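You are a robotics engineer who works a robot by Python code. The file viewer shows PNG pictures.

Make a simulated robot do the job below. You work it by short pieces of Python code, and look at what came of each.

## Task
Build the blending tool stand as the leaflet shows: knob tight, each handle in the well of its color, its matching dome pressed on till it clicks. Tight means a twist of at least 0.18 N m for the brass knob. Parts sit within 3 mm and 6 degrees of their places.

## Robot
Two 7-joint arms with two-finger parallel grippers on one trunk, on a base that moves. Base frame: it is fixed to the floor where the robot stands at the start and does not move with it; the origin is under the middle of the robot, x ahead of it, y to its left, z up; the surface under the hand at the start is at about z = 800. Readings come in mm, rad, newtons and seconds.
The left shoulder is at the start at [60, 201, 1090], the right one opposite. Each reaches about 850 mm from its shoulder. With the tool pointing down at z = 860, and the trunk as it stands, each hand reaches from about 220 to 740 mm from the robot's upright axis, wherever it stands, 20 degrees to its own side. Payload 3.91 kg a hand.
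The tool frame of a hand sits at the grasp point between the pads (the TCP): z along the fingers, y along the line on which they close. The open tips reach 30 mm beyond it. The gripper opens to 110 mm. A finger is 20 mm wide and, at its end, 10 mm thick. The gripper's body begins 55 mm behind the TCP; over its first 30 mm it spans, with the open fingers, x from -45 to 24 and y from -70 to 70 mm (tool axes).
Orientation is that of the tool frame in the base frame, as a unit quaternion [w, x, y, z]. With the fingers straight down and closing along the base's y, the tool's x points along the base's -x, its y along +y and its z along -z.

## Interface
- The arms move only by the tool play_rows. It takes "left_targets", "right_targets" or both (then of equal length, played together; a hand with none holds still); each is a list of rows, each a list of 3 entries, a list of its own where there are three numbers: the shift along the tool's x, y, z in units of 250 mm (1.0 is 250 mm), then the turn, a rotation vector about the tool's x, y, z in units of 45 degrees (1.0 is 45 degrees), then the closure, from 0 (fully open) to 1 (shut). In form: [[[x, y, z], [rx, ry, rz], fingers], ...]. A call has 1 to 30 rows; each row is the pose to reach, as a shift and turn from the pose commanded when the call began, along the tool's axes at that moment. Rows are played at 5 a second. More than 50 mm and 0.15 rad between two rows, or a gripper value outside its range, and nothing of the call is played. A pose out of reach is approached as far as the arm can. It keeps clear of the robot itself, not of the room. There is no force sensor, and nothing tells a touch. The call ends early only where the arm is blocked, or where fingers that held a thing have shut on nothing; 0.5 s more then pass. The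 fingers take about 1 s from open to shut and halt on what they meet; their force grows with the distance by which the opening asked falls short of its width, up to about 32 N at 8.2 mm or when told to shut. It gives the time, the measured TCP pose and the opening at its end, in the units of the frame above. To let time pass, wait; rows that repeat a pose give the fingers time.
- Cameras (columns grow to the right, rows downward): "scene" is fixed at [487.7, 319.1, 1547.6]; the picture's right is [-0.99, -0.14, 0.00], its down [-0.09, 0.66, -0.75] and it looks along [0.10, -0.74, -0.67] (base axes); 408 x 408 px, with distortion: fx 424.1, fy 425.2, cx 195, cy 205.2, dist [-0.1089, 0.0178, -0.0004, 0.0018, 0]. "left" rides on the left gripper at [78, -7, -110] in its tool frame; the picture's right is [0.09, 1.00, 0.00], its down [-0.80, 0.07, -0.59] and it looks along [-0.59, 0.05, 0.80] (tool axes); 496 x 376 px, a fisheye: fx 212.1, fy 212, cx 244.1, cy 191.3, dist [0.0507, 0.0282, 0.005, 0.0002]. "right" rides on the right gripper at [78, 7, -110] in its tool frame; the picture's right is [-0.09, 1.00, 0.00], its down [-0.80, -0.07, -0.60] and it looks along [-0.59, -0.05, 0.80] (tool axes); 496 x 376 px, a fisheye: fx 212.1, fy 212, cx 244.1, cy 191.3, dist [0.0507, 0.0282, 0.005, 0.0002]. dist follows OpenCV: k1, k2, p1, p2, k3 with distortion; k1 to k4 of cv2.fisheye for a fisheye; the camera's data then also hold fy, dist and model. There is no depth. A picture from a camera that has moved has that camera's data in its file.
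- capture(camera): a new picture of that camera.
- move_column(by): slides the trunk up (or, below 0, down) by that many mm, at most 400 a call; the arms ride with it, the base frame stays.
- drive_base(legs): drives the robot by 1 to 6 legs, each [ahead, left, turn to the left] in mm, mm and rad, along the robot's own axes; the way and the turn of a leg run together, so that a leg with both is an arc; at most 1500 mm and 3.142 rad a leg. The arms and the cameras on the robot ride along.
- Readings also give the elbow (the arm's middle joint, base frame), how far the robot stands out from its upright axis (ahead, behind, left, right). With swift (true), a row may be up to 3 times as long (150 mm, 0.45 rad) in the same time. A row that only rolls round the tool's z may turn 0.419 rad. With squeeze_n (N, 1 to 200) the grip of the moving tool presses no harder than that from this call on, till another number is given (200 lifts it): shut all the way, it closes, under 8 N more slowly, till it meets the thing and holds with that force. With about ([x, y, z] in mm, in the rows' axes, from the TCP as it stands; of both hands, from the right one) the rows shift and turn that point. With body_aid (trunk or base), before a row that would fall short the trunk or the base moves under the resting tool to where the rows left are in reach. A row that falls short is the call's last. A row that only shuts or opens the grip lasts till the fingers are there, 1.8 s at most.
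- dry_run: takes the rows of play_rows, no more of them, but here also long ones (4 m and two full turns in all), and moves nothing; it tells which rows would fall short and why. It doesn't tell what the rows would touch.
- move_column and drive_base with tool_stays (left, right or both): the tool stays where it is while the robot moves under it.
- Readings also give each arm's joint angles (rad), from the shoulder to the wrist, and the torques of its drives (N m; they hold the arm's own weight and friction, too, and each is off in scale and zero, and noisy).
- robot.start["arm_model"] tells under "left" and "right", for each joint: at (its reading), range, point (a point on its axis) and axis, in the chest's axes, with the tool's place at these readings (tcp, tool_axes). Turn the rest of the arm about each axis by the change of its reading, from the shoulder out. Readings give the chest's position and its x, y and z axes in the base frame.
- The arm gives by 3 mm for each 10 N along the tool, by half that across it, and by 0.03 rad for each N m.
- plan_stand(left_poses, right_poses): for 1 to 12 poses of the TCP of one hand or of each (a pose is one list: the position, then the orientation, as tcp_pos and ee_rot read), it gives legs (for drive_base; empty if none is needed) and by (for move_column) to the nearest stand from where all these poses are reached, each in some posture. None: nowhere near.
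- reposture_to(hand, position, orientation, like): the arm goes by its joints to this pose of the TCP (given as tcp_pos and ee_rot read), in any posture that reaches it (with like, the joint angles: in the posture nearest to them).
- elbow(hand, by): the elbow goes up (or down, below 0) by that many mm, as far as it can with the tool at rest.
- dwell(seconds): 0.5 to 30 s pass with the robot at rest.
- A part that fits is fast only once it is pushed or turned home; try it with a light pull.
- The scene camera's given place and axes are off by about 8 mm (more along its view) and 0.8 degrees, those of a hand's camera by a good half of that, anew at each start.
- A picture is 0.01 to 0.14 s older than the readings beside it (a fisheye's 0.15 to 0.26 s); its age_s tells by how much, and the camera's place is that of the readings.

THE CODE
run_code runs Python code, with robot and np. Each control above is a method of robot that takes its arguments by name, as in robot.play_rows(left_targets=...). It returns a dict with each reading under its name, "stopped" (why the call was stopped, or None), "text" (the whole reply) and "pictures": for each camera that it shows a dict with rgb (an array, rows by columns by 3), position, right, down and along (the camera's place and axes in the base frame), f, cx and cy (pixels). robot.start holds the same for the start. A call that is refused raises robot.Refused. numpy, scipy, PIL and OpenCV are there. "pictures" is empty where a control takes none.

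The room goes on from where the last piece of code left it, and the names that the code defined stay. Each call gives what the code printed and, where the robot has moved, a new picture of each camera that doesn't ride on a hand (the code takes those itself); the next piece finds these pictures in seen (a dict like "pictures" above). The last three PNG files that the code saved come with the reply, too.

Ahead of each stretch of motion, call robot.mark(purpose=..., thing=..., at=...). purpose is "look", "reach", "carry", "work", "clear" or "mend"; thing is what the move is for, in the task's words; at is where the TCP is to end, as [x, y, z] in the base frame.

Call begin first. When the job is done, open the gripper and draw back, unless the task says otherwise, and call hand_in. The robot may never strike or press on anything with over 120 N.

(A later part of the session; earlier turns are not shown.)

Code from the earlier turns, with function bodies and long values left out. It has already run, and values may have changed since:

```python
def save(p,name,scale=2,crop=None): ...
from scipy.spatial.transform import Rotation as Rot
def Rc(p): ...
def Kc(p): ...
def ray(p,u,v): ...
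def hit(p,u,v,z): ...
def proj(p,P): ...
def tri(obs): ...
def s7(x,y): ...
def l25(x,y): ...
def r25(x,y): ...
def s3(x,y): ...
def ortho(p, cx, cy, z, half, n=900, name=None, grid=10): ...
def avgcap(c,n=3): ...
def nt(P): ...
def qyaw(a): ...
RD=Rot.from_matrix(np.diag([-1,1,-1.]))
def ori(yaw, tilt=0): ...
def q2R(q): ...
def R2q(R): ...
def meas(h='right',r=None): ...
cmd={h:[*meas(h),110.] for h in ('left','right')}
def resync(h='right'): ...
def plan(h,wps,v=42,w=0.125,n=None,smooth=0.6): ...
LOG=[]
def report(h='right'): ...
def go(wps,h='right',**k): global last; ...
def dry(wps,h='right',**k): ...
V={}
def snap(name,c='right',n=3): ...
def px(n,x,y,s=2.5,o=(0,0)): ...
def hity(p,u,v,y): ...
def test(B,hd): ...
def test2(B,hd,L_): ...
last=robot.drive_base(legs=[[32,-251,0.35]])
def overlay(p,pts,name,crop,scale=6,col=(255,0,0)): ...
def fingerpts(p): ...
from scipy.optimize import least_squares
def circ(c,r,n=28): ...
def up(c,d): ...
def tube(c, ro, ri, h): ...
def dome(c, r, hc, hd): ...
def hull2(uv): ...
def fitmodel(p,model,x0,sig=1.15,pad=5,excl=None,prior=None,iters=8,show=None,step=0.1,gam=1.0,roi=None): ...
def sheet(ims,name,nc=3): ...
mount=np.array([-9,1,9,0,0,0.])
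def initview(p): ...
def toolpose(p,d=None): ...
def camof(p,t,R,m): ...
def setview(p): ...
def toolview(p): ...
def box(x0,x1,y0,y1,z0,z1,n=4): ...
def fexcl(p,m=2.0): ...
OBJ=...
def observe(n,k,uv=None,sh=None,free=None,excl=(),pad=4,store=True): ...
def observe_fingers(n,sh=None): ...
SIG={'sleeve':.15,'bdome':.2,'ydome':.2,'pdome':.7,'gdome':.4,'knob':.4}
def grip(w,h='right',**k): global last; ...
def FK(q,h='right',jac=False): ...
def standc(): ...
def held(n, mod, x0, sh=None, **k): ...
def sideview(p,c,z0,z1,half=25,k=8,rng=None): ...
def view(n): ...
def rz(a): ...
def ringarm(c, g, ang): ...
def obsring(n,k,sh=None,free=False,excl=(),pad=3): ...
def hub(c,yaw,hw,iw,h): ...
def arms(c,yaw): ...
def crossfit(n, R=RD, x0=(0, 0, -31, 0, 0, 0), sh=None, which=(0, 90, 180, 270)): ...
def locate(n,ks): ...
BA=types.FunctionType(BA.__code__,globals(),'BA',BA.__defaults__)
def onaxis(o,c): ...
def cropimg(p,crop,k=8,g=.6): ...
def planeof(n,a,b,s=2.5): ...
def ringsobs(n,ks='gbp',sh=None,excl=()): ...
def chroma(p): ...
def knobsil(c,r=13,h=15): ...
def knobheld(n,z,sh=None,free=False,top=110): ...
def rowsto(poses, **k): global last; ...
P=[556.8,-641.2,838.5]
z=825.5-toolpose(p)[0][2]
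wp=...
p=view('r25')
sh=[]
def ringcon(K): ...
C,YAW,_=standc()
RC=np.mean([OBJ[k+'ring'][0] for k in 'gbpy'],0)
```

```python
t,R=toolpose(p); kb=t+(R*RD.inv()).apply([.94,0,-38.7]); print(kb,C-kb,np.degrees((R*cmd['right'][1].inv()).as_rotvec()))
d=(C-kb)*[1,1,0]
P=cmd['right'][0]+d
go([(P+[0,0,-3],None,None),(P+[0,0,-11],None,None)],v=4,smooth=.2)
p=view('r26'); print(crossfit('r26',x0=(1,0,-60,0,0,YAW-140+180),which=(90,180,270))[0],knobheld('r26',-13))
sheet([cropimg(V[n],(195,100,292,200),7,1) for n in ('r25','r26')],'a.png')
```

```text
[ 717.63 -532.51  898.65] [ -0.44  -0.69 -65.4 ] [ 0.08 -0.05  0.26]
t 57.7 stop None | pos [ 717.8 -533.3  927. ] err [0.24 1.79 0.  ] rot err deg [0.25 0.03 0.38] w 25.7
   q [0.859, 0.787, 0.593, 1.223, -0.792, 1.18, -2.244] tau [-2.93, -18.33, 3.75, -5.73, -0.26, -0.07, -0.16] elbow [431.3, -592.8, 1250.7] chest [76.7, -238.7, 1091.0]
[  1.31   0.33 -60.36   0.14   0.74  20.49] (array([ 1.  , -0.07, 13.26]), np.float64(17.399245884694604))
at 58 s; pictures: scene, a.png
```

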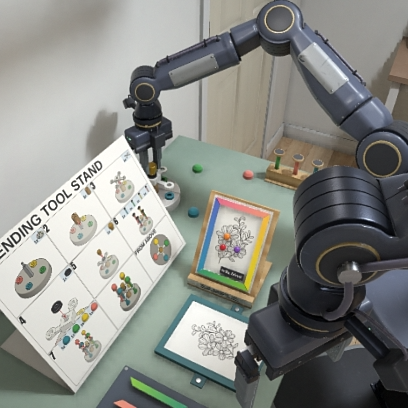

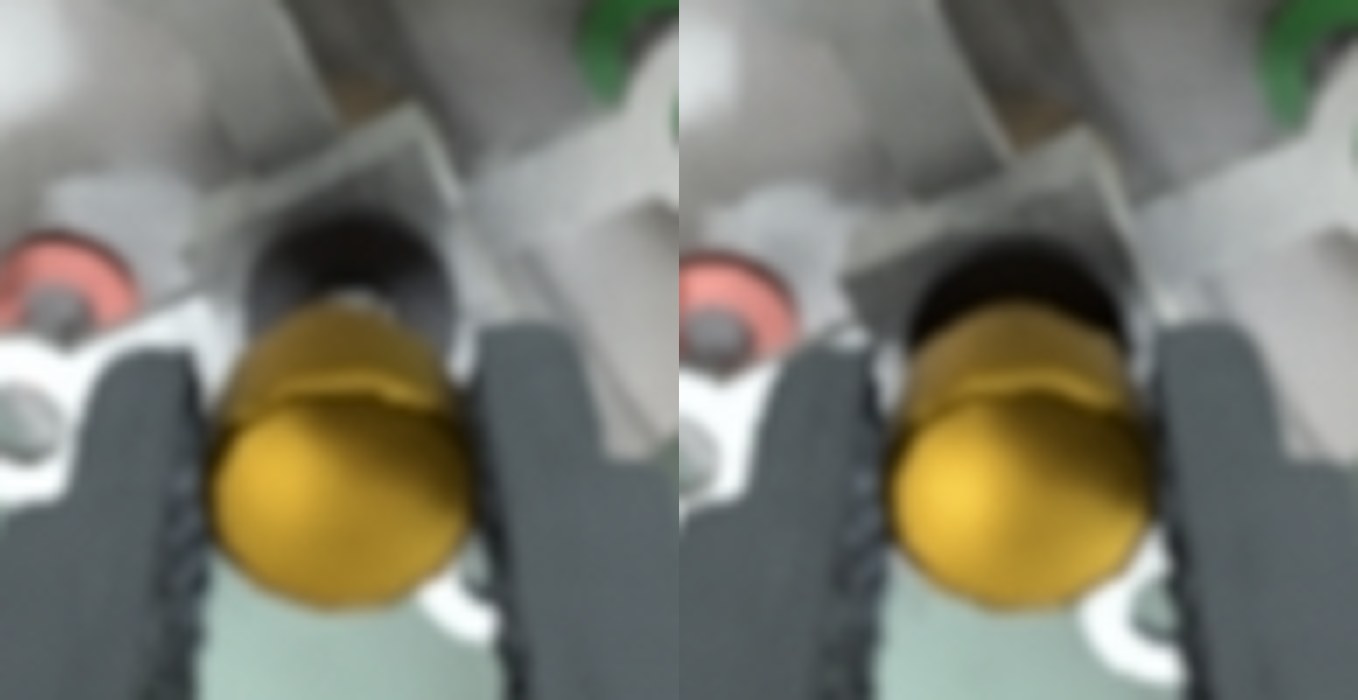

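```python
go([(cmd['right'][0]+[-.2,0,-3.2],None,None)],n=2)
p=view('r27'); print(crossfit('r27',x0=(1,0,-58,0,0,YAW-140+180),which=(90,180,270))[0],knobheld('r27',-13))
sheet([cropimg(V[n],(195,100,292,200),7,1) for n in ('r26','r27')],'a.png')
```

```text
t 58.1 stop None | pos [ 717.7 -533.4  927. ] err [0.34 1.69 3.2 ] rot err deg [0.25 0.03 0.38] w 25.6
   q [0.859, 0.789, 0.593, 1.222, -0.791, 1.178, -2.246] tau [-2.62, -15.09, 2.24, -4.97, -0.67, -0.14, -0.13] elbow [431.3, -592.8, 1250.7] chest [76.2, -238.5, 1091.1]
[  0.71   0.63 -58.9    0.14   0.91  20.3 ] (array([ 0.8 , -0.08, 13.34]), np.float64(17.23897162541138))
at 58 s; pictures: scene, a.png
```

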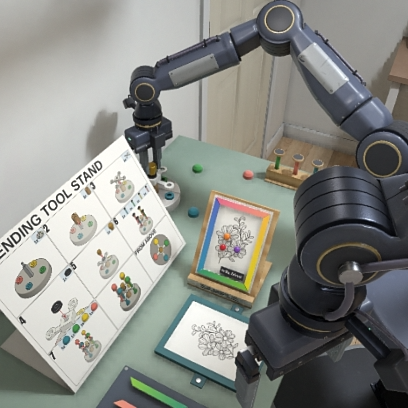

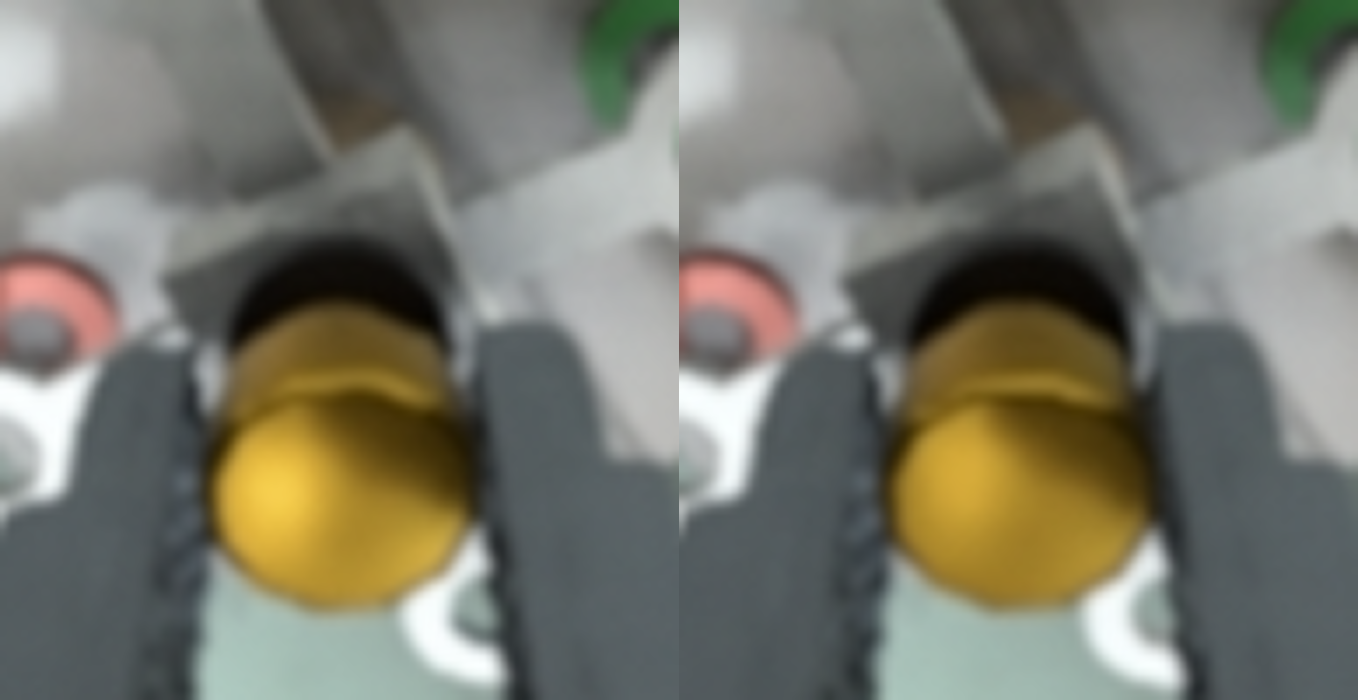

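```python
def turn(deg,ax1=None,off=0.,dz=0.,w=0.14,g=None,**k):
    """yaw by deg (negative = clockwise from above) about the point off mm ahead of the TCP"""
    global last
    p0,Rr,g0=cmd['right']; g=g0 if g is None else g; a=np.radians(deg); n=int(np.ceil(abs(a)/w+1.5))
    t=np.linspace(0,n,1001); vel=np.minimum(1,np.minimum(t,n-t)/1.5+1e-6); u=np.cumsum(vel); u=(u-u[0])/(u[-1]-u[0]); uk=np.interp(np.arange(1,n+1),t,u)
    a0=p0+Rr.apply([-off,0,0]); a1=a0+[0,0,dz] if ax1 is None else np.r_[ax1[:2],a0[2]+dz]; rows=[]
    for s in uk:
        R=Rr*Rot.from_rotvec([0,0,-a*s]); P=a0+(a1-a0)*s-R.apply([-off,0,0])
        rows.append([np.round(Rr.inv().apply(P-p0)/250,9).tolist(),[0,0,float(-a*s/(np.pi/4))],float(1-g/110)])
    last=robot.play_rows(right_targets=rows,**k); cmd['right']=[P,R,g]; LOG.append((cmd['right'],last)); report()
robot.mark(purpose='work',thing='brass knob',at=[717,-533,924])
turn(-205,ax1=[717.1,-534.1],off=.9,dz=-.5,squeeze_n=12)
p=view('r28'); sh=[]
print(crossfit('r28',x0=(1,0,-58,0,0,YAW+65),sh=sh,which=(90,180))[0],knobheld('r28',-13))
save(p,'a.png',2.5)
```

```text
t 64.0 stop None | pos [ 717.1 -531.5  925.2] err [0.38 1.78 1.9 ] rot err deg [-0.22 -0.13  0.16] w 26.0
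   q [0.469, 0.721, -0.106, 1.23, -0.271, 1.019, 1.058] tau [-4.56, -13.81, 1.33, -4.97, 0.15, -0.19, -0.07] elbow [451.5, -513.9, 1294.5] chest [76.2, -238.7, 1091.2]
[  0.89  -0.21 -57.82  -0.    -0.    43.43] (array([ 0.29,  0.1 , 13.78]), np.float64(16.750926774457685))
at 64 s; pictures: scene, a.png
```

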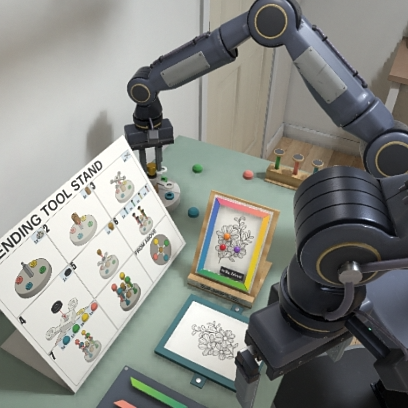

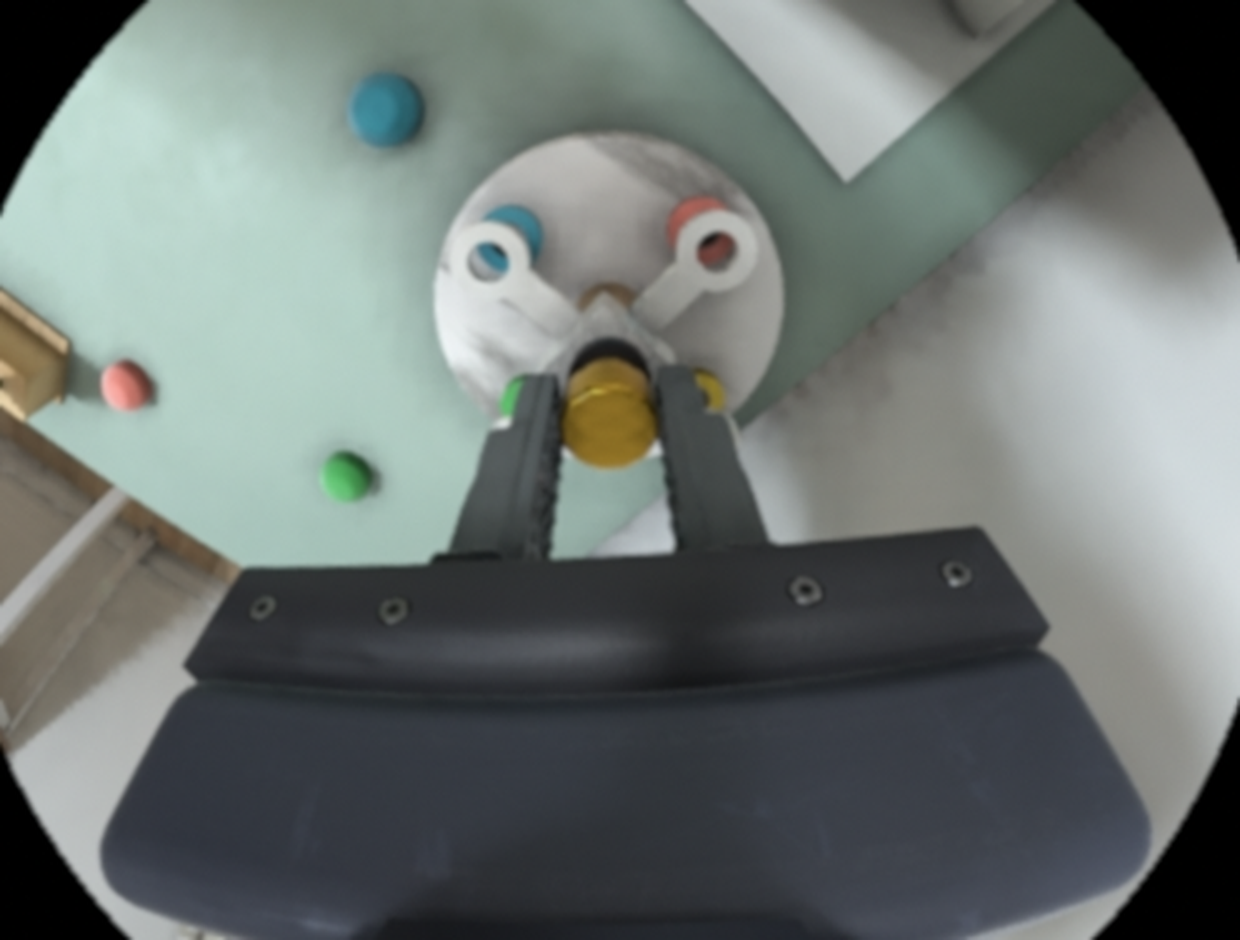

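```python
def standpts():
    return np.vstack([circ(OBJ[k+'well'][0],12.5,30) for k in 'gbpy']+[circ(OBJ[k+'ring'][0],6.75,20) for k in 'gbpy']+[circ(up(OBJ[k+'dome'][0],6),15,30) for k in 'gb'])
overlay(p,proj(p,standpts()),'a.png',(110,20,330,210),6)
grip(38)
turn(205,ax1=[716.7,-534.4],off=.9,dz=.7,w=.38,swift=True)
p=view('r29'); print(cmd['right'][0])
print(crossfit('r29',x0=(1,0,-58,0,0,YAW-140+179),which=(90,180,270))[0],knobheld('r29',-12))
overlay(p,proj(p,standpts()),'b.png',(160,20,410,210),5)
```

```text
t 64.7 stop None | pos [ 715.9 -532.4  923.1] err [-0.82  0.88 -0.2 ] rot err deg [-0.25  0.03  0.16] w 37.8
   q [0.469, 0.721, -0.108, 1.237, -0.271, 1.014, 1.059] tau [-4.74, -16.4, 1.53, -5.56, 0.0, -0.03, -0.06] elbow [451.5, -513.9, 1294.5] chest [76.6, -238.8, 1091.1]
t 67.3 stop None | pos [ 717.1 -534.9  924.4] err [-0.29  0.08  0.4 ] rot err deg [0.08 0.22 0.01] w 37.8
   q [0.85, 0.787, 0.574, 1.223, -0.784, 1.171, -2.248] tau [-3.94, -16.57, 4.18, -4.78, 0.03, 0.09, -0.11] elbow [433.4, -589.7, 1251.5] chest [76.6, -239.0, 1090.9]
[ 717.39 -534.98  924.  ]
[  1.22  -0.1  -57.9   -1.14   3.31  19.56] (array([ 1.93, -0.62, 13.15]), np.float64(14.81894283454195))
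at 67 s; pictures: scene, a.png, b.png
```

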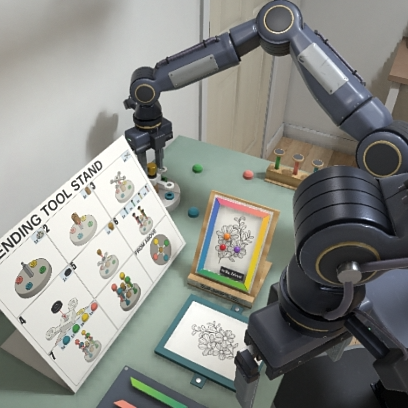

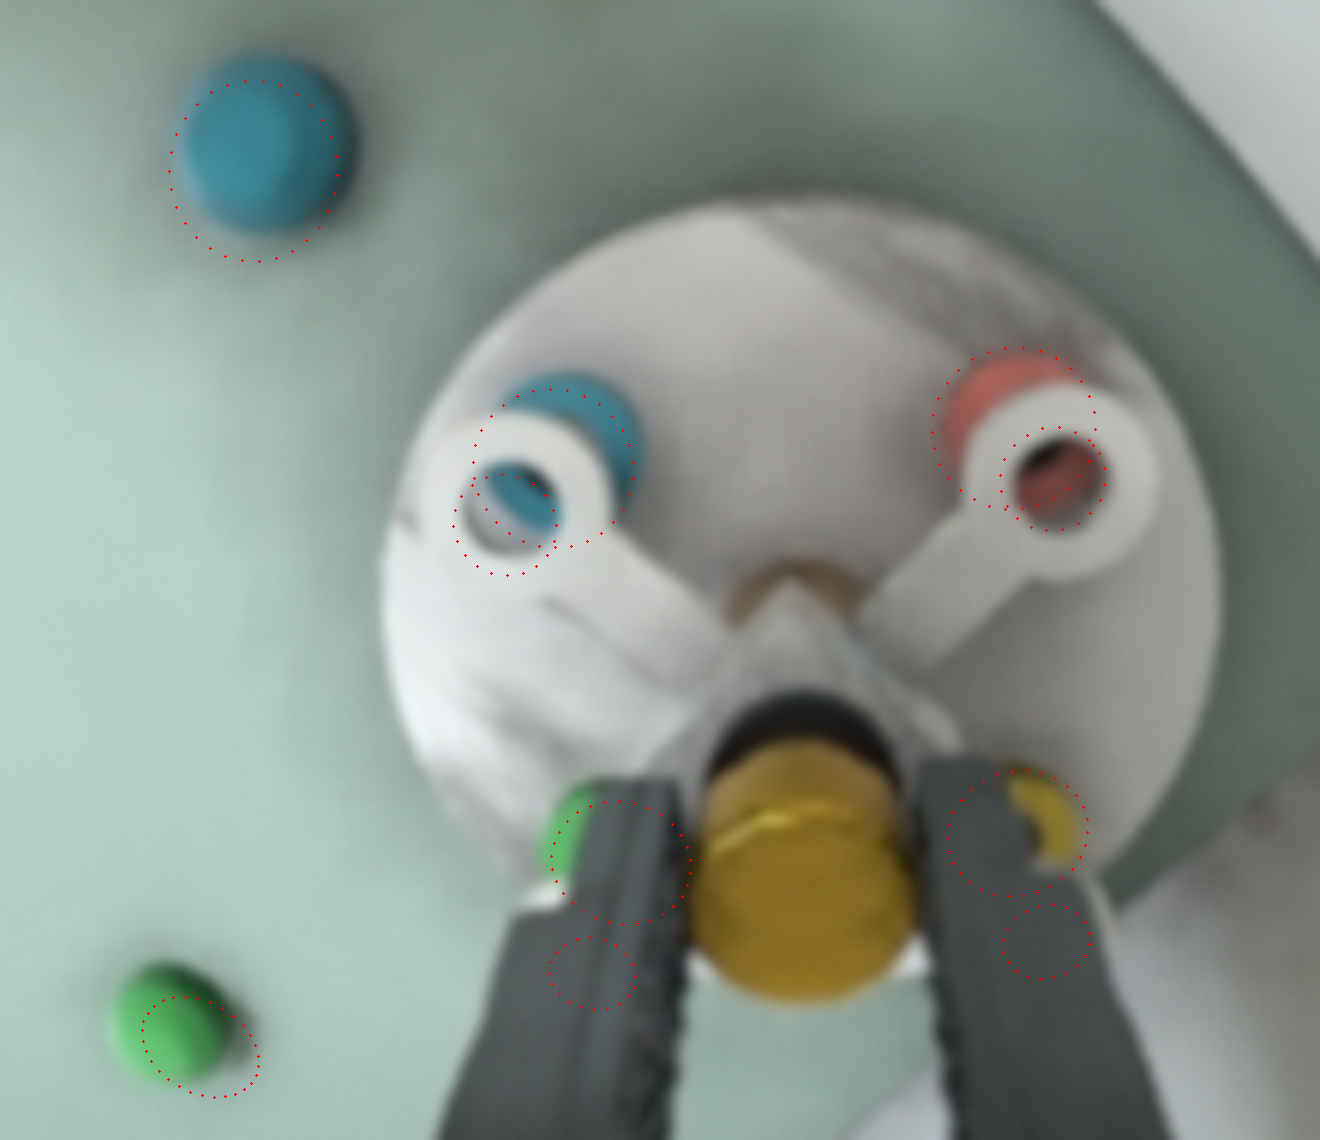

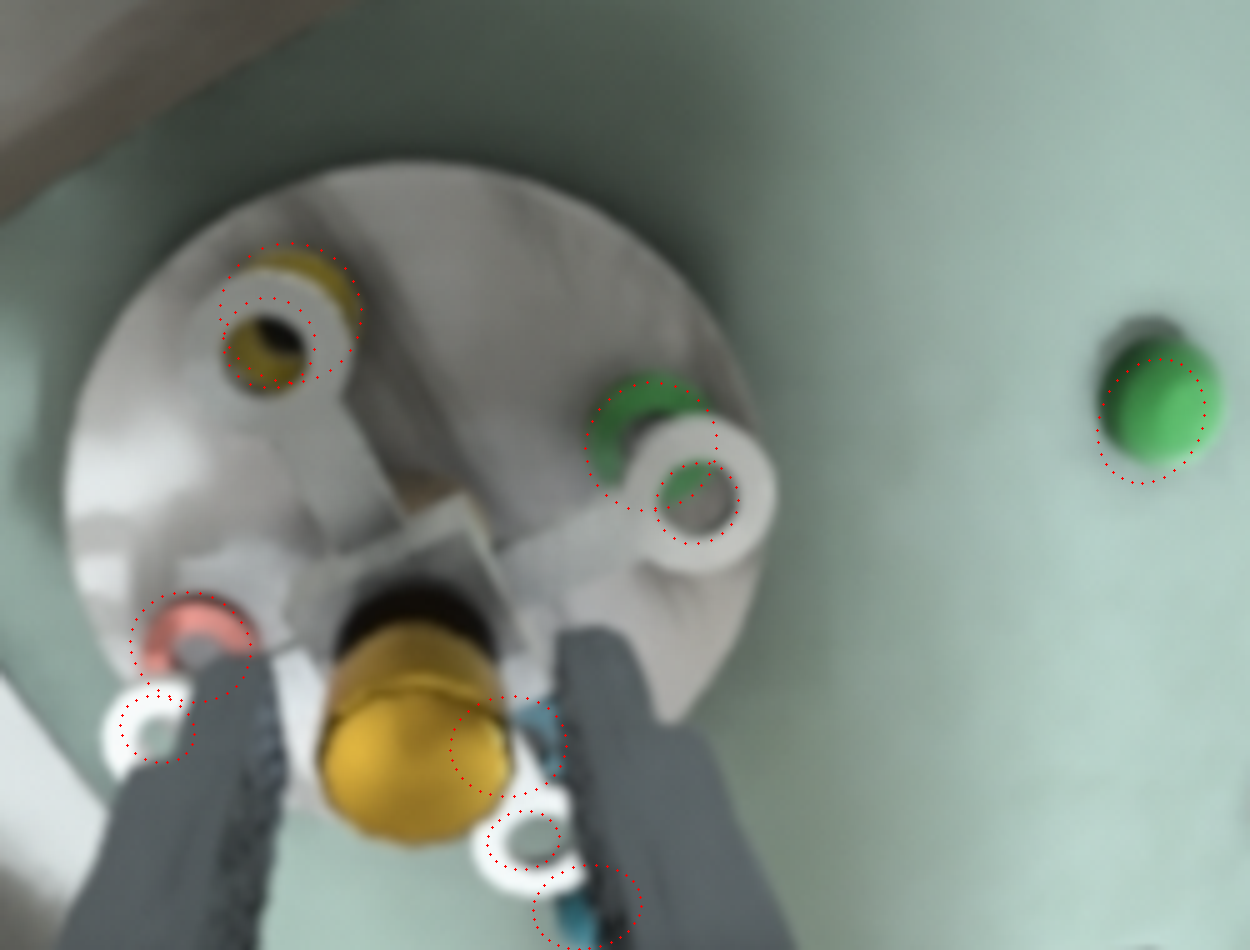

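```python
for i in range(4):
    q=robot.capture(camera='right')['pictures']['right']; print(q['age_s'],np.abs(q['rgb']-V['r29']['rgb']).mean(),q['position'])
p=view('r30')
overlay(p,proj(p,standpts()),'b.png',(160,20,410,210),5)
print(crossfit('r30',x0=(1,0,-58,0,0,YAW-140+180),which=(90,180))[0],knobheld('r30',-12))
```

```text
0.178 1.9134089262563871 [ 771.9 -589.3 1033.8]
0.178 8.76477303058034 [ 771.9 -589.3 1033.8]
0.178 3.2123471221307103 [ 771.9 -589.3 1033.8]
0.178 4.552311518149928 [ 771.9 -589.3 1033.8]
[  1.29   0.06 -57.19   0.     0.    22.03] (array([ 1.91, -0.61, 13.15]), np.float64(14.81314830442714))
at 67 s; pictures: b.png
```

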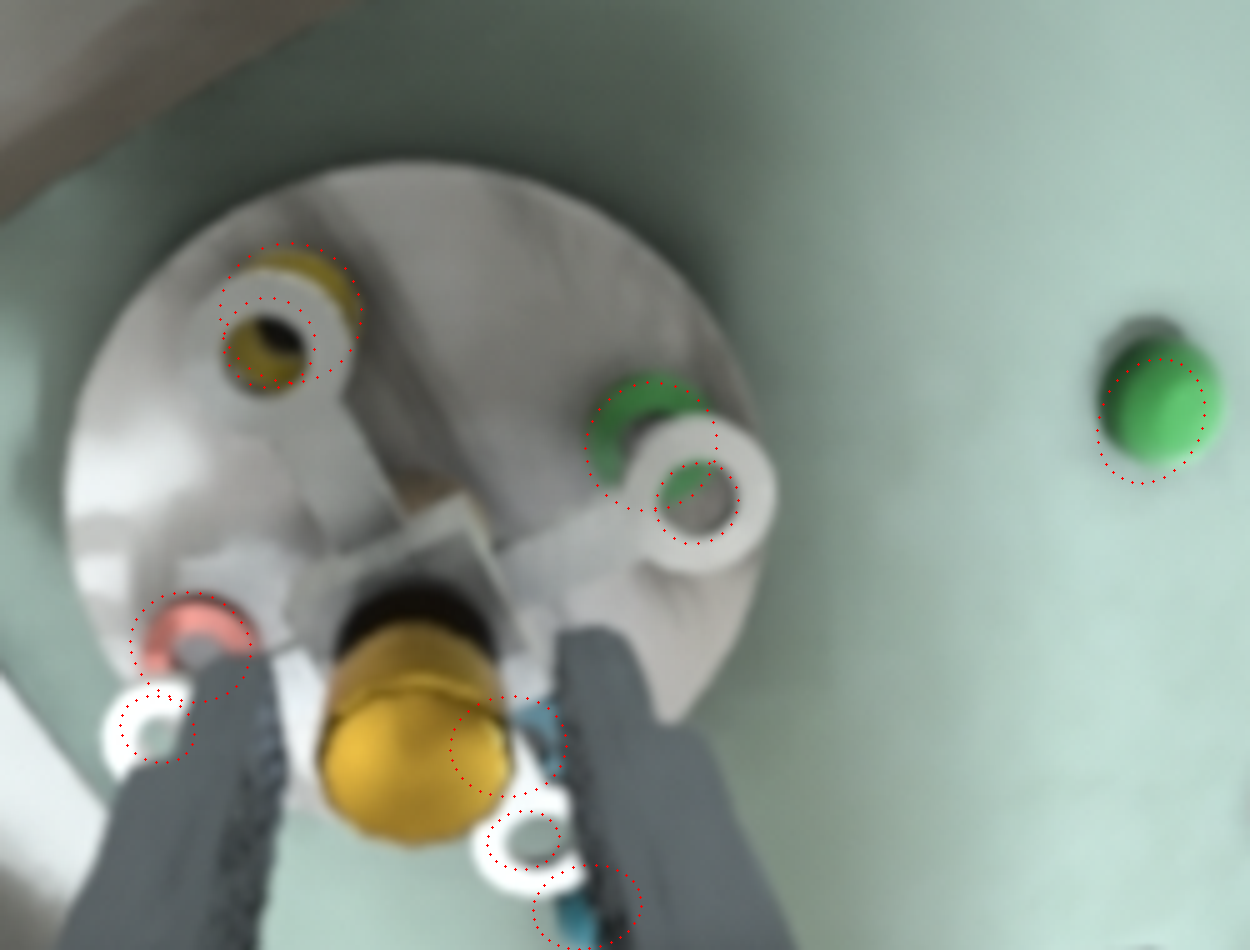

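```python
def locate(n,ks,quiet=False,yawsig=.17):
    p=V[n]; P=np.array([OBJ[k][0] for k in ks]); O=np.array([p['obs'][k] for k in ks]); sg=np.array([SIG.get(k,.2) for k in ks])[:,None]
    def f(d):
        q=dict(p); q.update(camof(p,*toolpose(p,d),mount)); return np.r_[((proj(q,P)-O)/sg).ravel(),d[:3]/.9,d[3:]/[.17,.17,yawsig]]
    s=least_squares(f,np.zeros(6)); p['d']=s.x; setview(p); t,R=toolpose(p)
    if not quiet: print(n,'tool',t,'minus cmd',t-p['cmd'][0],'rot-cmd',np.degrees((R*p['cmd'][1].inv()).as_rotvec()),'cost %.1f'%(2*s.cost))
    return t,R
def knobz(n,ks,sh=None,z0=912):
    p=V[n]
    import io,contextlib
    with contextlib.redirect_stdout(io.StringIO()):
        ringsobs(n,ks); locate(n,[k+'ring' for k in ks],yawsig=2); ringsobs(n,ks)
    t,R=locate(n,[k+'ring' for k in ks],yawsig=2)
    q=chroma(p); q['rgb']=np.repeat(np.clip((q['rgb'][...,0]-q['rgb'][...,2]+0),0,110)[...,None],3,2)*2; l=R.apply([0,1,0])
    x,e=fitmodel(q,lambda x:knobsil(np.r_[C[:2],x[0]]+l*x[1],x[2]),[z0,0,13],sig=1,show=sh,pad=3); print('   knob top',x,e)
sh=[]
for n,ks in (('r25','gy'),('r26','gy'),('r27','gy'),('r28','bp'),('r30','gy')): knobz(n,ks,sh,924 if n=='r25' else 912)
sheet(sh,'b.png',3)
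```

```text
r25 tool [ 718.92 -533.29  937.73] minus cmd [ 0.92  1.11 -0.27] rot-cmd [ 0.08 -0.1  -0.39] cost 1.2
   knob top [923.89  -1.16  12.95] 19.60438532843997
r26 tool [ 718.24 -534.41  927.67] minus cmd [0.68 0.67 0.67] rot-cmd [ 0.18  0.02 -0.39] cost 3.7
   knob top [913.92   0.09  12.98] 22.028724911260227
r27 tool [ 717.95 -533.95  926.67] minus cmd [0.59 1.14 2.87] rot-cmd [ 0.3  -0.03 -0.22] cost 0.8
   knob top [913.52  -0.15  12.95] 22.43573789982694
r28 tool [ 717.19 -532.77  925.69] minus cmd [0.47 0.51 2.39] rot-cmd [-0.18 -0.19  2.7 ] cost 2.1
   knob top [912.95   0.32  13.36] 21.47898415149173
r30 tool [ 718.   -534.43  924.3 ] minus cmd [0.61 0.55 0.3 ] rot-cmd [ 0.09  0.22 -2.49] cost 5.3
   knob top [913.35  -0.17  12.68] 18.049069590600222
at 67 s; pictures: b.png
```

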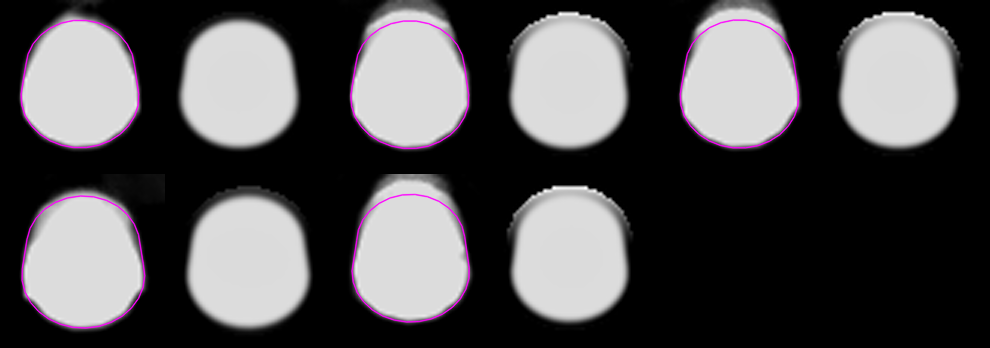

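```python
def ease(n,a=1.5,b=3.):
    t=np.linspace(0,n,1001); vel=np.minimum(np.minimum(1,t/a),np.sin(np.pi/2*np.minimum(1,(n-t)/b))**2)+1e-6; u=np.cumsum(vel); u=(u-u[0])/(u[-1]-u[0]); return np.interp(np.arange(1,n+1),t,u)
def roll(deg,dz=0.,w=0.3,g=None,dxy=(0,0),**k):
    global last
    p0,Rr,g0=cmd['right']; g=g0 if g is None else g; a=np.radians(deg); n=int(np.ceil(abs(a)/w+2.25)); rows=[]
    for i,s in enumerate(ease(n)):
        P=p0+np.r_[dxy,dz]*(0.6*min(1,(i+1)/2)+.4*s)
        rows.append([np.round(Rr.inv().apply(P-p0)/250,9).tolist(),[0,0,float(-a*s/(np.pi/4))],float(1-g/110)])
    if w>.15 and (dz or any(dxy)): k['swift']=True
    last=robot.play_rows(right_targets=rows,**k); cmd['right']=[P,Rr*Rot.from_rotvec([0,0,-a]),g]; LOG.append((cmd['right'],last)); report()
R_=cmd['right'][1]; P=[716.65,-533.8,924]
rowsto([(P,R_,0)]*3,squeeze_n=12)
roll(-205,dz=-2.0,w=.26)
p=view('r31'); sh=[]; p['d'][5]=.5; setview(p); knobz('r31','bp',sh)
sheet([cropimg(V[n],(175,70,312,200),5,1) for n in ('r28','r31')],'a.png')
```

```text
t 68.3 stop None | pos [ 718.4 -532.   923.8] err [ 1.75  1.8  -0.2 ] rot err deg [ 0.07 -0.15  0.23] w 26.5
   q [0.85, 0.785, 0.574, 1.23, -0.782, 1.162, -2.246] tau [-4.42, -16.51, 4.12, -4.91, 0.01, 0.06, -0.09] elbow [433.6, -590.7, 1253.6] chest [76.6, -238.9, 1090.9]
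t 72.0 stop None | pos [ 716.6 -533.5  923.4] err [-0.05  0.3   1.4 ] rot err deg [-0.28 -0.23 -0.25] w 26.2
   q [0.476, 0.721, -0.098, 1.237, -0.279, 1.011, 1.068] tau [-4.31, -15.67, 0.87, -4.04, 0.05, 0.88, -0.04] elbow [449.9, -512.6, 1295.3] chest [77.0, -238.8, 1090.8]
r31 tool [ 717.14 -532.96  922.8 ] minus cmd [0.49 0.84 0.8 ] rot-cmd [-0.28 -0.3   0.78] cost 1.8
   knob top [912.19   0.1   13.36] 22.501046219175873
at 72 s; pictures: scene, a.png
```

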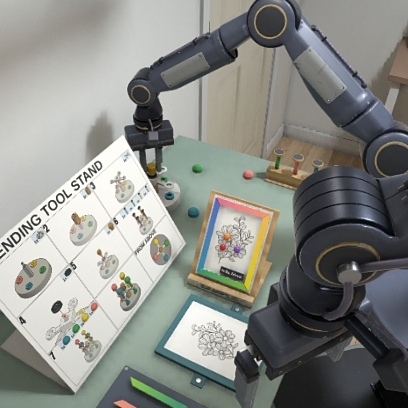

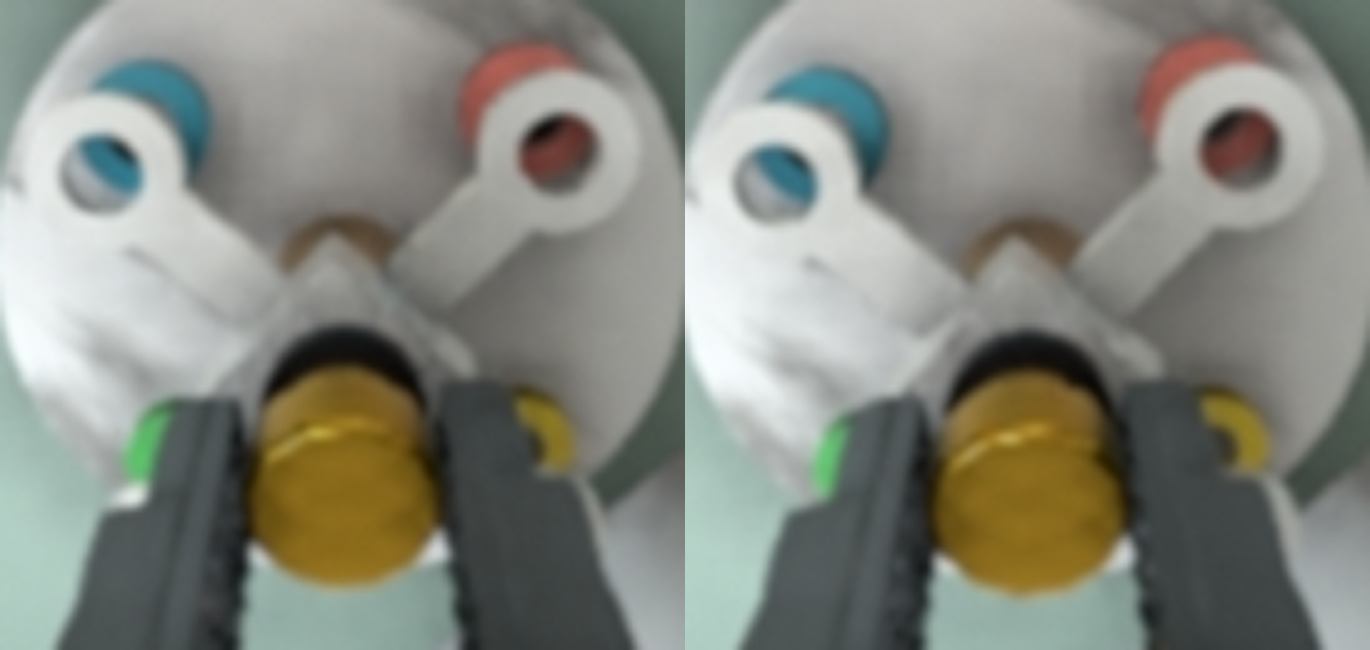

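```python
def windback(deg=210,dz=1.0):
    grip(36); roll(deg,dz=dz,w=.38)
def closeon(sq=12):
    rowsto([(cmd['right'][0],cmd['right'][1],0)],squeeze_n=sq)
for i,n in enumerate(('r32','r33')):
    windback(); closeon(); roll(-210,dz=-1.6,w=.28)
    p=view(n); p['d'][5]=.8; setview(p); knobz(n,'bp',z0=911)
    if abs(last['right_joint torques'][6]+.08)>.12 or abs(p['d'][5])>2.5: break
sheet([cropimg(V[n],(175,70,312,200),5,1) for n in ('r31',n)],'a.png')
```

```text
t 72.8 stop None | pos [ 717.2 -532.1  921.5] err [ 0.55  1.7  -0.5 ] rot err deg [-0.25  0.03  0.07] w 36.1
   q [0.476, 0.724, -0.098, 1.234, -0.279, 1.016, 1.066] tau [-4.34, -15.66, 1.77, -5.85, 0.06, 0.09, -0.15] elbow [449.9, -512.6, 1295.3] chest [76.6, -238.8, 1090.9]
t 75.5 stop None | pos [ 716.9 -533.6  923.2] err [0.25 0.2  0.2 ] rot err deg [0.07 0.22 0.2 ] w 36.1
   q [0.864, 0.796, 0.6, 1.227, -0.805, 1.175, -2.323] tau [-4.0, -16.56, 4.22, -4.72, 0.05, 0.09, -0.11] elbow [433.9, -594.2, 1252.0] chest [75.9, -239.4, 1090.0]
t 77.3 stop None | pos [ 718.1 -533.3  922.9] err [ 1.45  0.5  -0.1 ] rot err deg [0.14 0.07 0.2 ] w 25.9
   q [0.864, 0.794, 0.6, 1.23, -0.803, 1.171, -2.323] tau [-2.96, -18.54, 3.83, -4.35, -0.19, 0.66, -0.08] elbow [432.1, -595.4, 1251.7] chest [76.3, -239.2, 1089.9]
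t 80.8 stop None | pos [ 718.  -532.3  921.2] err [ 1.35  1.5  -0.2 ] rot err deg [-0.28 -0.23  0.16] w 25.9
   q [0.464, 0.728, -0.12, 1.232, -0.26, 1.011, 1.052] tau [-4.75, -15.61, 1.01, -5.16, 0.04, 0.3, -0.02] elbow [450.2, -507.6, 1290.3] chest [76.1, -239.2, 1089.7]
r32 tool [ 717.42 -533.3   921.8 ] minus cmd [0.77 0.5  0.4 ] rot-cmd [-0.19 -0.09  1.13] cost 0.4
   knob top [911.42   0.18  13.39] 22.577239134784577
t 81.5 stop None | pos [ 717.4 -532.6  921.1] err [ 0.75  1.2  -0.3 ] rot err deg [-0.22 -0.13  0.16] w 35.8
   q [0.463, 0.726, -0.122, 1.236, -0.26, 1.009, 1.054] tau [-4.86, -15.63, 1.59, -5.98, 0.03, 0.14, -0.1] elbow [450.3, -512.1, 1293.6] chest [75.9, -239.2, 1089.7]
t 84.4 stop None | pos [ 717.  -532.7  922.5] err [0.35 1.1  0.1 ] rot err deg [ 0.03  0.11 -0.17] w 35.8
   q [0.866, 0.796, 0.604, 1.229, -0.808, 1.175, -2.316] tau [-4.58, -17.42, 4.04, -4.35, 0.06, 0.02, -0.05] elbow [435.7, -593.1, 1248.6] chest [76.6, -239.7, 1089.1]
t 86.2 stop None | pos [ 717.5 -532.2  922.3] err [ 0.85  1.6  -0.1 ] rot err deg [-0.03 -0.11 -0.17] w 25.9
   q [0.864, 0.794, 0.6, 1.232, -0.81, 1.169, -2.314] tau [-2.95, -17.45, 3.58, -4.53, -0.13, 0.21, -0.16] elbow [433.1, -594.9, 1247.8] chest [76.6, -239.5, 1089.1]
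t 89.9 stop None | pos [ 717.9 -533.5  922.5] err [1.25 0.3  1.7 ] rot err deg [-0.12 -0.19 -0.35] w 25.9
   q [0.471, 0.724, -0.108, 1.236, -0.269, 1.011, 1.065] tau [-3.65, -16.0, 1.09, -3.92, -0.1, 0.76, -0.17] elbow [446.9, -513.7, 1293.1] chest [77.0, -239.5, 1089.0]
r33 tool [ 717.34 -533.19  921.43] minus cmd [0.69 0.61 0.63] rot-cmd [-0.11 -0.12 -0.24] cost 0.5
   knob top [910.59   0.18  13.38] 22.954428040350415
at 90 s; pictures: scene, a.png
```

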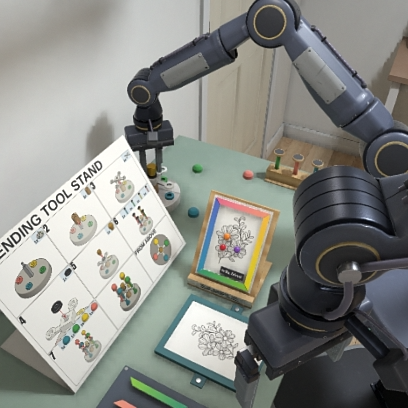

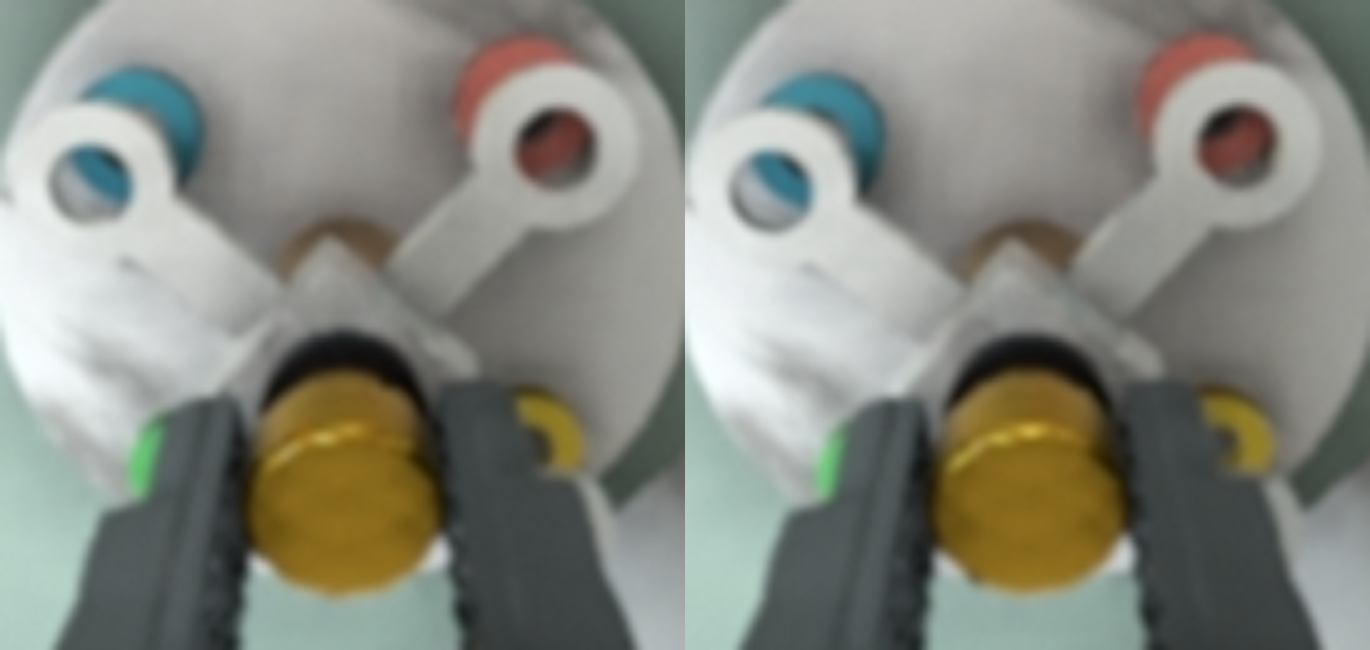

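```python
windback(); closeon()
vi=34
def yawof(R): a=(R*RD.inv()).apply([1,0,0]); return np.degrees(np.arctan2(a[1],a[0]))
def nearrings():
    y=yawof(cmd['right'][1]); return ''.join(k for k,a in dict(y=0,p=90,b=180,g=270).items() if np.cos(np.radians(YAW+a-y))<0.1)
def piece(deg,dz,w=.2,**k):
    global vi,p
    roll(deg,dz=dz,w=w,**k); n='r%d'%vi; vi+=1
    p=view(n); knobz(n,nearrings(),z0=910)
    return last['right_joint torques'][6]>.03 or p['d'][5]>2.5
for i in range(3):
    if piece(-70,-1.2 if i==0 else -.25): break
save(p,'a.png',2.5)
```

```text
t 90.6 stop None | pos [ 716.3 -532.7  922.3] err [-0.35  1.1   1.5 ] rot err deg [-0.16 -0.04  0.16] w 36.0
   q [0.473, 0.724, -0.108, 1.239, -0.271, 1.009, 1.059] tau [-4.62, -15.7, 1.81, -5.82, -0.06, 0.12, -0.15] elbow [446.9, -513.7, 1293.1] chest [76.5, -239.5, 1089.0]
t 93.4 stop None | pos [ 716.9 -534.   921.1] err [ 0.25 -0.2  -0.7 ] rot err deg [0.03 0.11 0.2 ] w 36.0
   q [0.86, 0.794, 0.592, 1.23, -0.799, 1.166, -2.323] tau [-3.96, -16.56, 4.32, -4.86, 0.06, 0.11, -0.08] elbow [436.0, -593.4, 1252.2] chest [77.7, -241.1, 1091.5]
t 95.1 stop None | pos [ 717.3 -533.7  921. ] err [ 0.65  0.1  -0.8 ] rot err deg [-0.  -0.   0.2] w 25.8
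   q [0.859, 0.794, 0.588, 1.23, -0.801, 1.166, -2.323] tau [-3.34, -16.8, 3.68, -5.15, -0.21, 0.17, -0.16] elbow [432.6, -592.0, 1251.5] chest [77.7, -240.9, 1091.5]
t 97.2 stop None | pos [ 716.9 -531.8  921.3] err [0.25 2.   0.7 ] rot err deg [ 0.12 -0.34 -0.27] w 25.8
   q [0.747, 0.75, 0.374, 1.234, -0.634, 1.096, -1.176] tau [-3.22, -15.91, 1.95, -4.14, -0.17, 0.5, -0.03] elbow [441.3, -571.4, 1267.7] chest [77.8, -240.8, 1091.0]
r34 tool [ 717.07 -533.55  921.71] minus cmd [0.42 0.25 1.11] rot-cmd [ 0.2  -0.33  0.65] cost 6.9
   knob top [910.51  -0.26  13.13] 21.01645459337738
t 99.3 stop None | pos [ 717.1 -532.   920.9] err [0.45 1.8  0.55] rot err deg [-0.11 -0.   -0.19] w 25.8
   q [0.627, 0.733, 0.161, 1.23, -0.478, 1.052, -0.04] tau [-3.87, -15.1, 1.45, -4.07, 0.01, 0.72, -0.01] elbow [445.1, -544.0, 1280.5] chest [77.9, -240.9, 1091.3]
r35 tool [ 717.43 -533.16  920.96] minus cmd [0.78 0.64 0.61] rot-cmd [-0.24  0.    0.23] cost 0.7
   knob top [911.35  -0.12  13.1 ] 20.604126278552915
t 101.3 stop None | pos [ 717.8 -532.8  921. ] err [1.15 1.   0.9 ] rot err deg [ 0.06  0.1  -0.09] w 25.8
   q [0.469, 0.731, -0.115, 1.23, -0.26, 1.012, 1.056] tau [-5.06, -15.86, 1.2, -5.06, 0.15, 0.33, -0.02] elbow [453.3, -512.2, 1292.5] chest [77.8, -240.9, 1091.3]
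r36 tool [ 717.41 -533.12  920.76] minus cmd [0.76 0.68 0.66] rot-cmd [-0.06 -0.04  0.92] cost 0.6
   knob top [909.84   0.09  13.37] 22.693233332561647
at 101 s; pictures: scene, a.png
```

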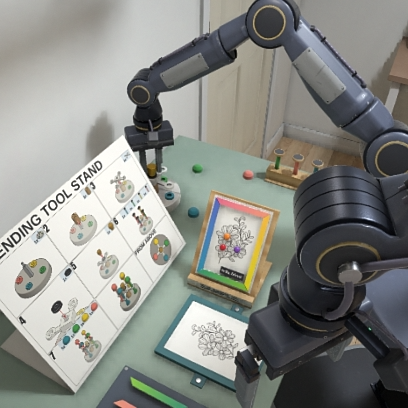

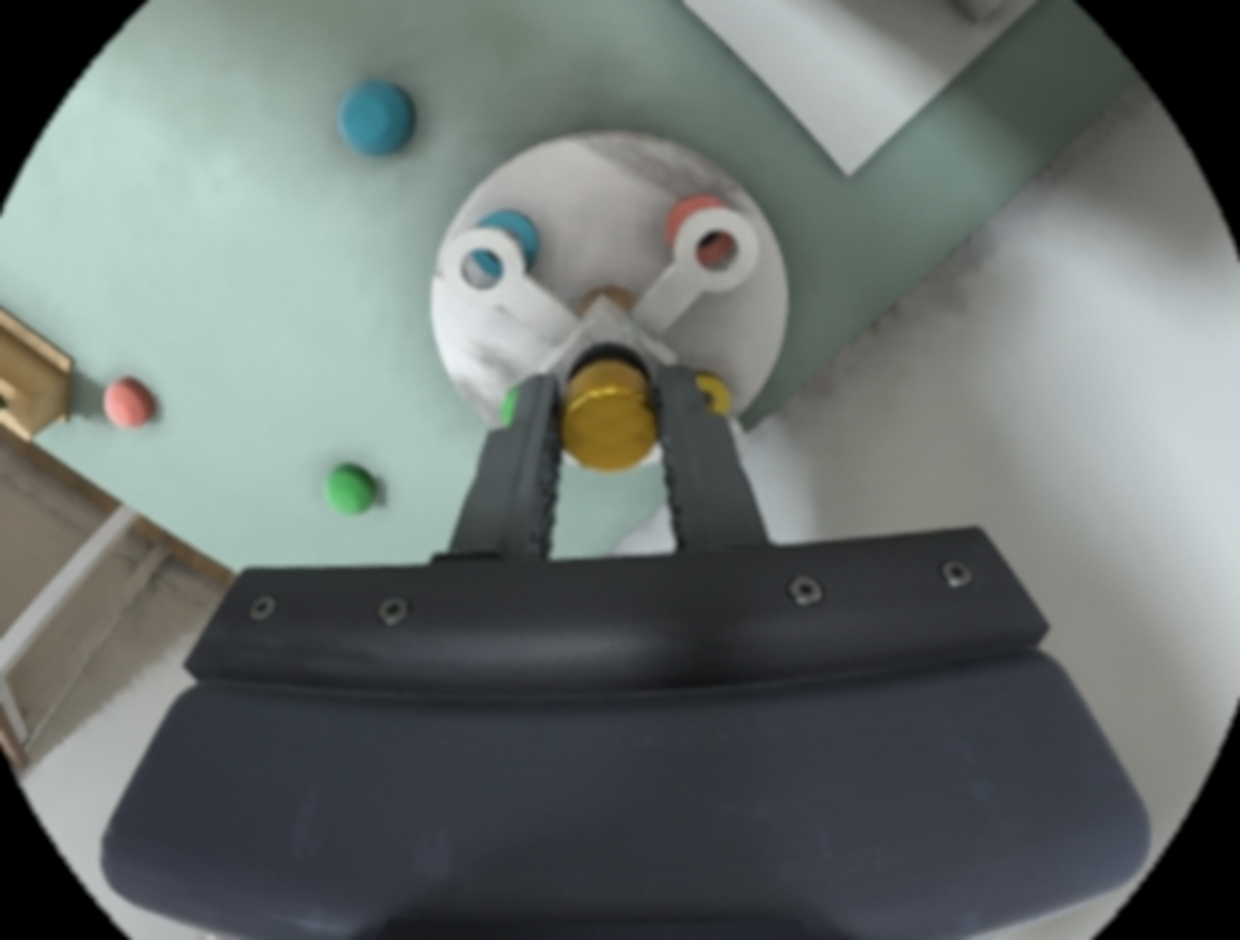

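```python
windback(); closeon()
for i in range(4):
    if piece(-52.5,-1.2 if i==0 else -.15): break
save(p,'a.png',2.5)
```

```text
t 102.1 stop None | pos [ 717.8 -532.6  920.8] err [1.15 1.2  0.7 ] rot err deg [ 0.06  0.1  -0.09] w 36.1
   q [0.469, 0.731, -0.115, 1.229, -0.26, 1.014, 1.056] tau [-4.33, -15.8, 1.26, -5.83, 0.01, 0.09, -0.08] elbow [450.4, -512.3, 1293.2] chest [77.7, -240.9, 1091.3]
t 104.8 stop None | pos [ 717.  -533.4  920.6] err [ 0.35  0.4  -0.5 ] rot err deg [ 0.22 -0.07  0.09] w 36.1
   q [0.878, 0.799, 0.62, 1.234, -0.82, 1.173, -2.314] tau [-4.07, -17.38, 4.2, -4.25, -0.01, -0.06, -0.04] elbow [433.1, -597.1, 1247.8] chest [77.1, -238.9, 1089.9]
t 106.3 stop None | pos [ 717.2 -531.2  922.3] err [0.55 2.6  1.2 ] rot err deg [0.1  0.33 0.09] w 25.9
   q [0.871, 0.801, 0.618, 1.229, -0.82, 1.18, -2.314] tau [-3.6, -16.74, 3.92, -5.36, -0.25, 0.02, -0.14] elbow [435.9, -591.8, 1243.7] chest [77.0, -238.7, 1089.9]
t 108.2 stop None | pos [ 717.5 -531.   922. ] err [0.85 2.8  2.1 ] rot err deg [ 0.17 -0.16 -0.39] w 25.9
   q [0.784, 0.761, 0.44, 1.234, -0.682, 1.114, -1.454] tau [-2.63, -15.7, 2.12, -4.1, -0.25, 0.66, -0.07] elbow [438.1, -574.9, 1263.7] chest [77.2, -238.6, 1089.9]
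r37 tool [ 717.4  -533.14  921.33] minus cmd [0.75 0.66 1.43] rot-cmd [ 0.18 -0.17 -0.41] cost 2.8
   knob top [909.62  -0.26  13.24] 23.701178138559378
t 109.9 stop None | pos [ 718.3 -532.6  921.5] err [1.65 1.2  1.75] rot err deg [ 0.08 -0.22 -0.23] w 25.9
   q [0.698, 0.742, 0.286, 1.23, -0.567, 1.077, -0.602] tau [-2.74, -15.72, 1.16, -4.48, -0.31, 0.62, -0.07] elbow [439.7, -557.4, 1276.6] chest [77.2, -238.5, 1090.1]
r38 tool [ 717.57 -533.35  921.2 ] minus cmd [0.92 0.45 1.45] rot-cmd [ 0.04 -0.18  0.67] cost 0.9
   knob top [910.23  -0.63  13.14] 20.423155231323086
t 111.5 stop None | pos [ 718.3 -533.1  921.3] err [1.65 0.7  1.7 ] rot err deg [-0.02 -0.23 -0.13] w 25.9
   q [0.585, 0.726, 0.086, 1.234, -0.417, 1.035, 0.229] tau [-3.94, -14.41, 1.15, -3.75, 0.1, 1.25, -0.05] elbow [443.4, -535.6, 1283.6] chest [77.3, -238.8, 1090.1]
r39 tool [ 717.6  -533.42  920.96] minus cmd [0.95 0.38 1.36] rot-cmd [ 0.06 -0.25  0.16] cost 0.4
   knob top [910.67  -0.03  13.22] 20.460254537538496
t 113.2 stop None | pos [ 717.5 -532.5  920.7] err [0.85 1.3  1.25] rot err deg [-0.22 -0.13 -0.25] w 25.9
   q [0.482, 0.726, -0.094, 1.236, -0.283, 1.009, 1.072] tau [-4.06, -15.65, 0.64, -4.19, 0.02, 0.8, -0.06] elbow [449.9, -511.5, 1291.1] chest [77.2, -239.7, 1090.8]
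r40 tool [ 717.46 -533.41  920.55] minus cmd [0.81 0.39 1.1 ] rot-cmd [-0.23 -0.14  0.9 ] cost 0.4
   knob top [909.04   0.15  13.48] 20.985268968717758
at 113 s; pictures: scene, a.png
```

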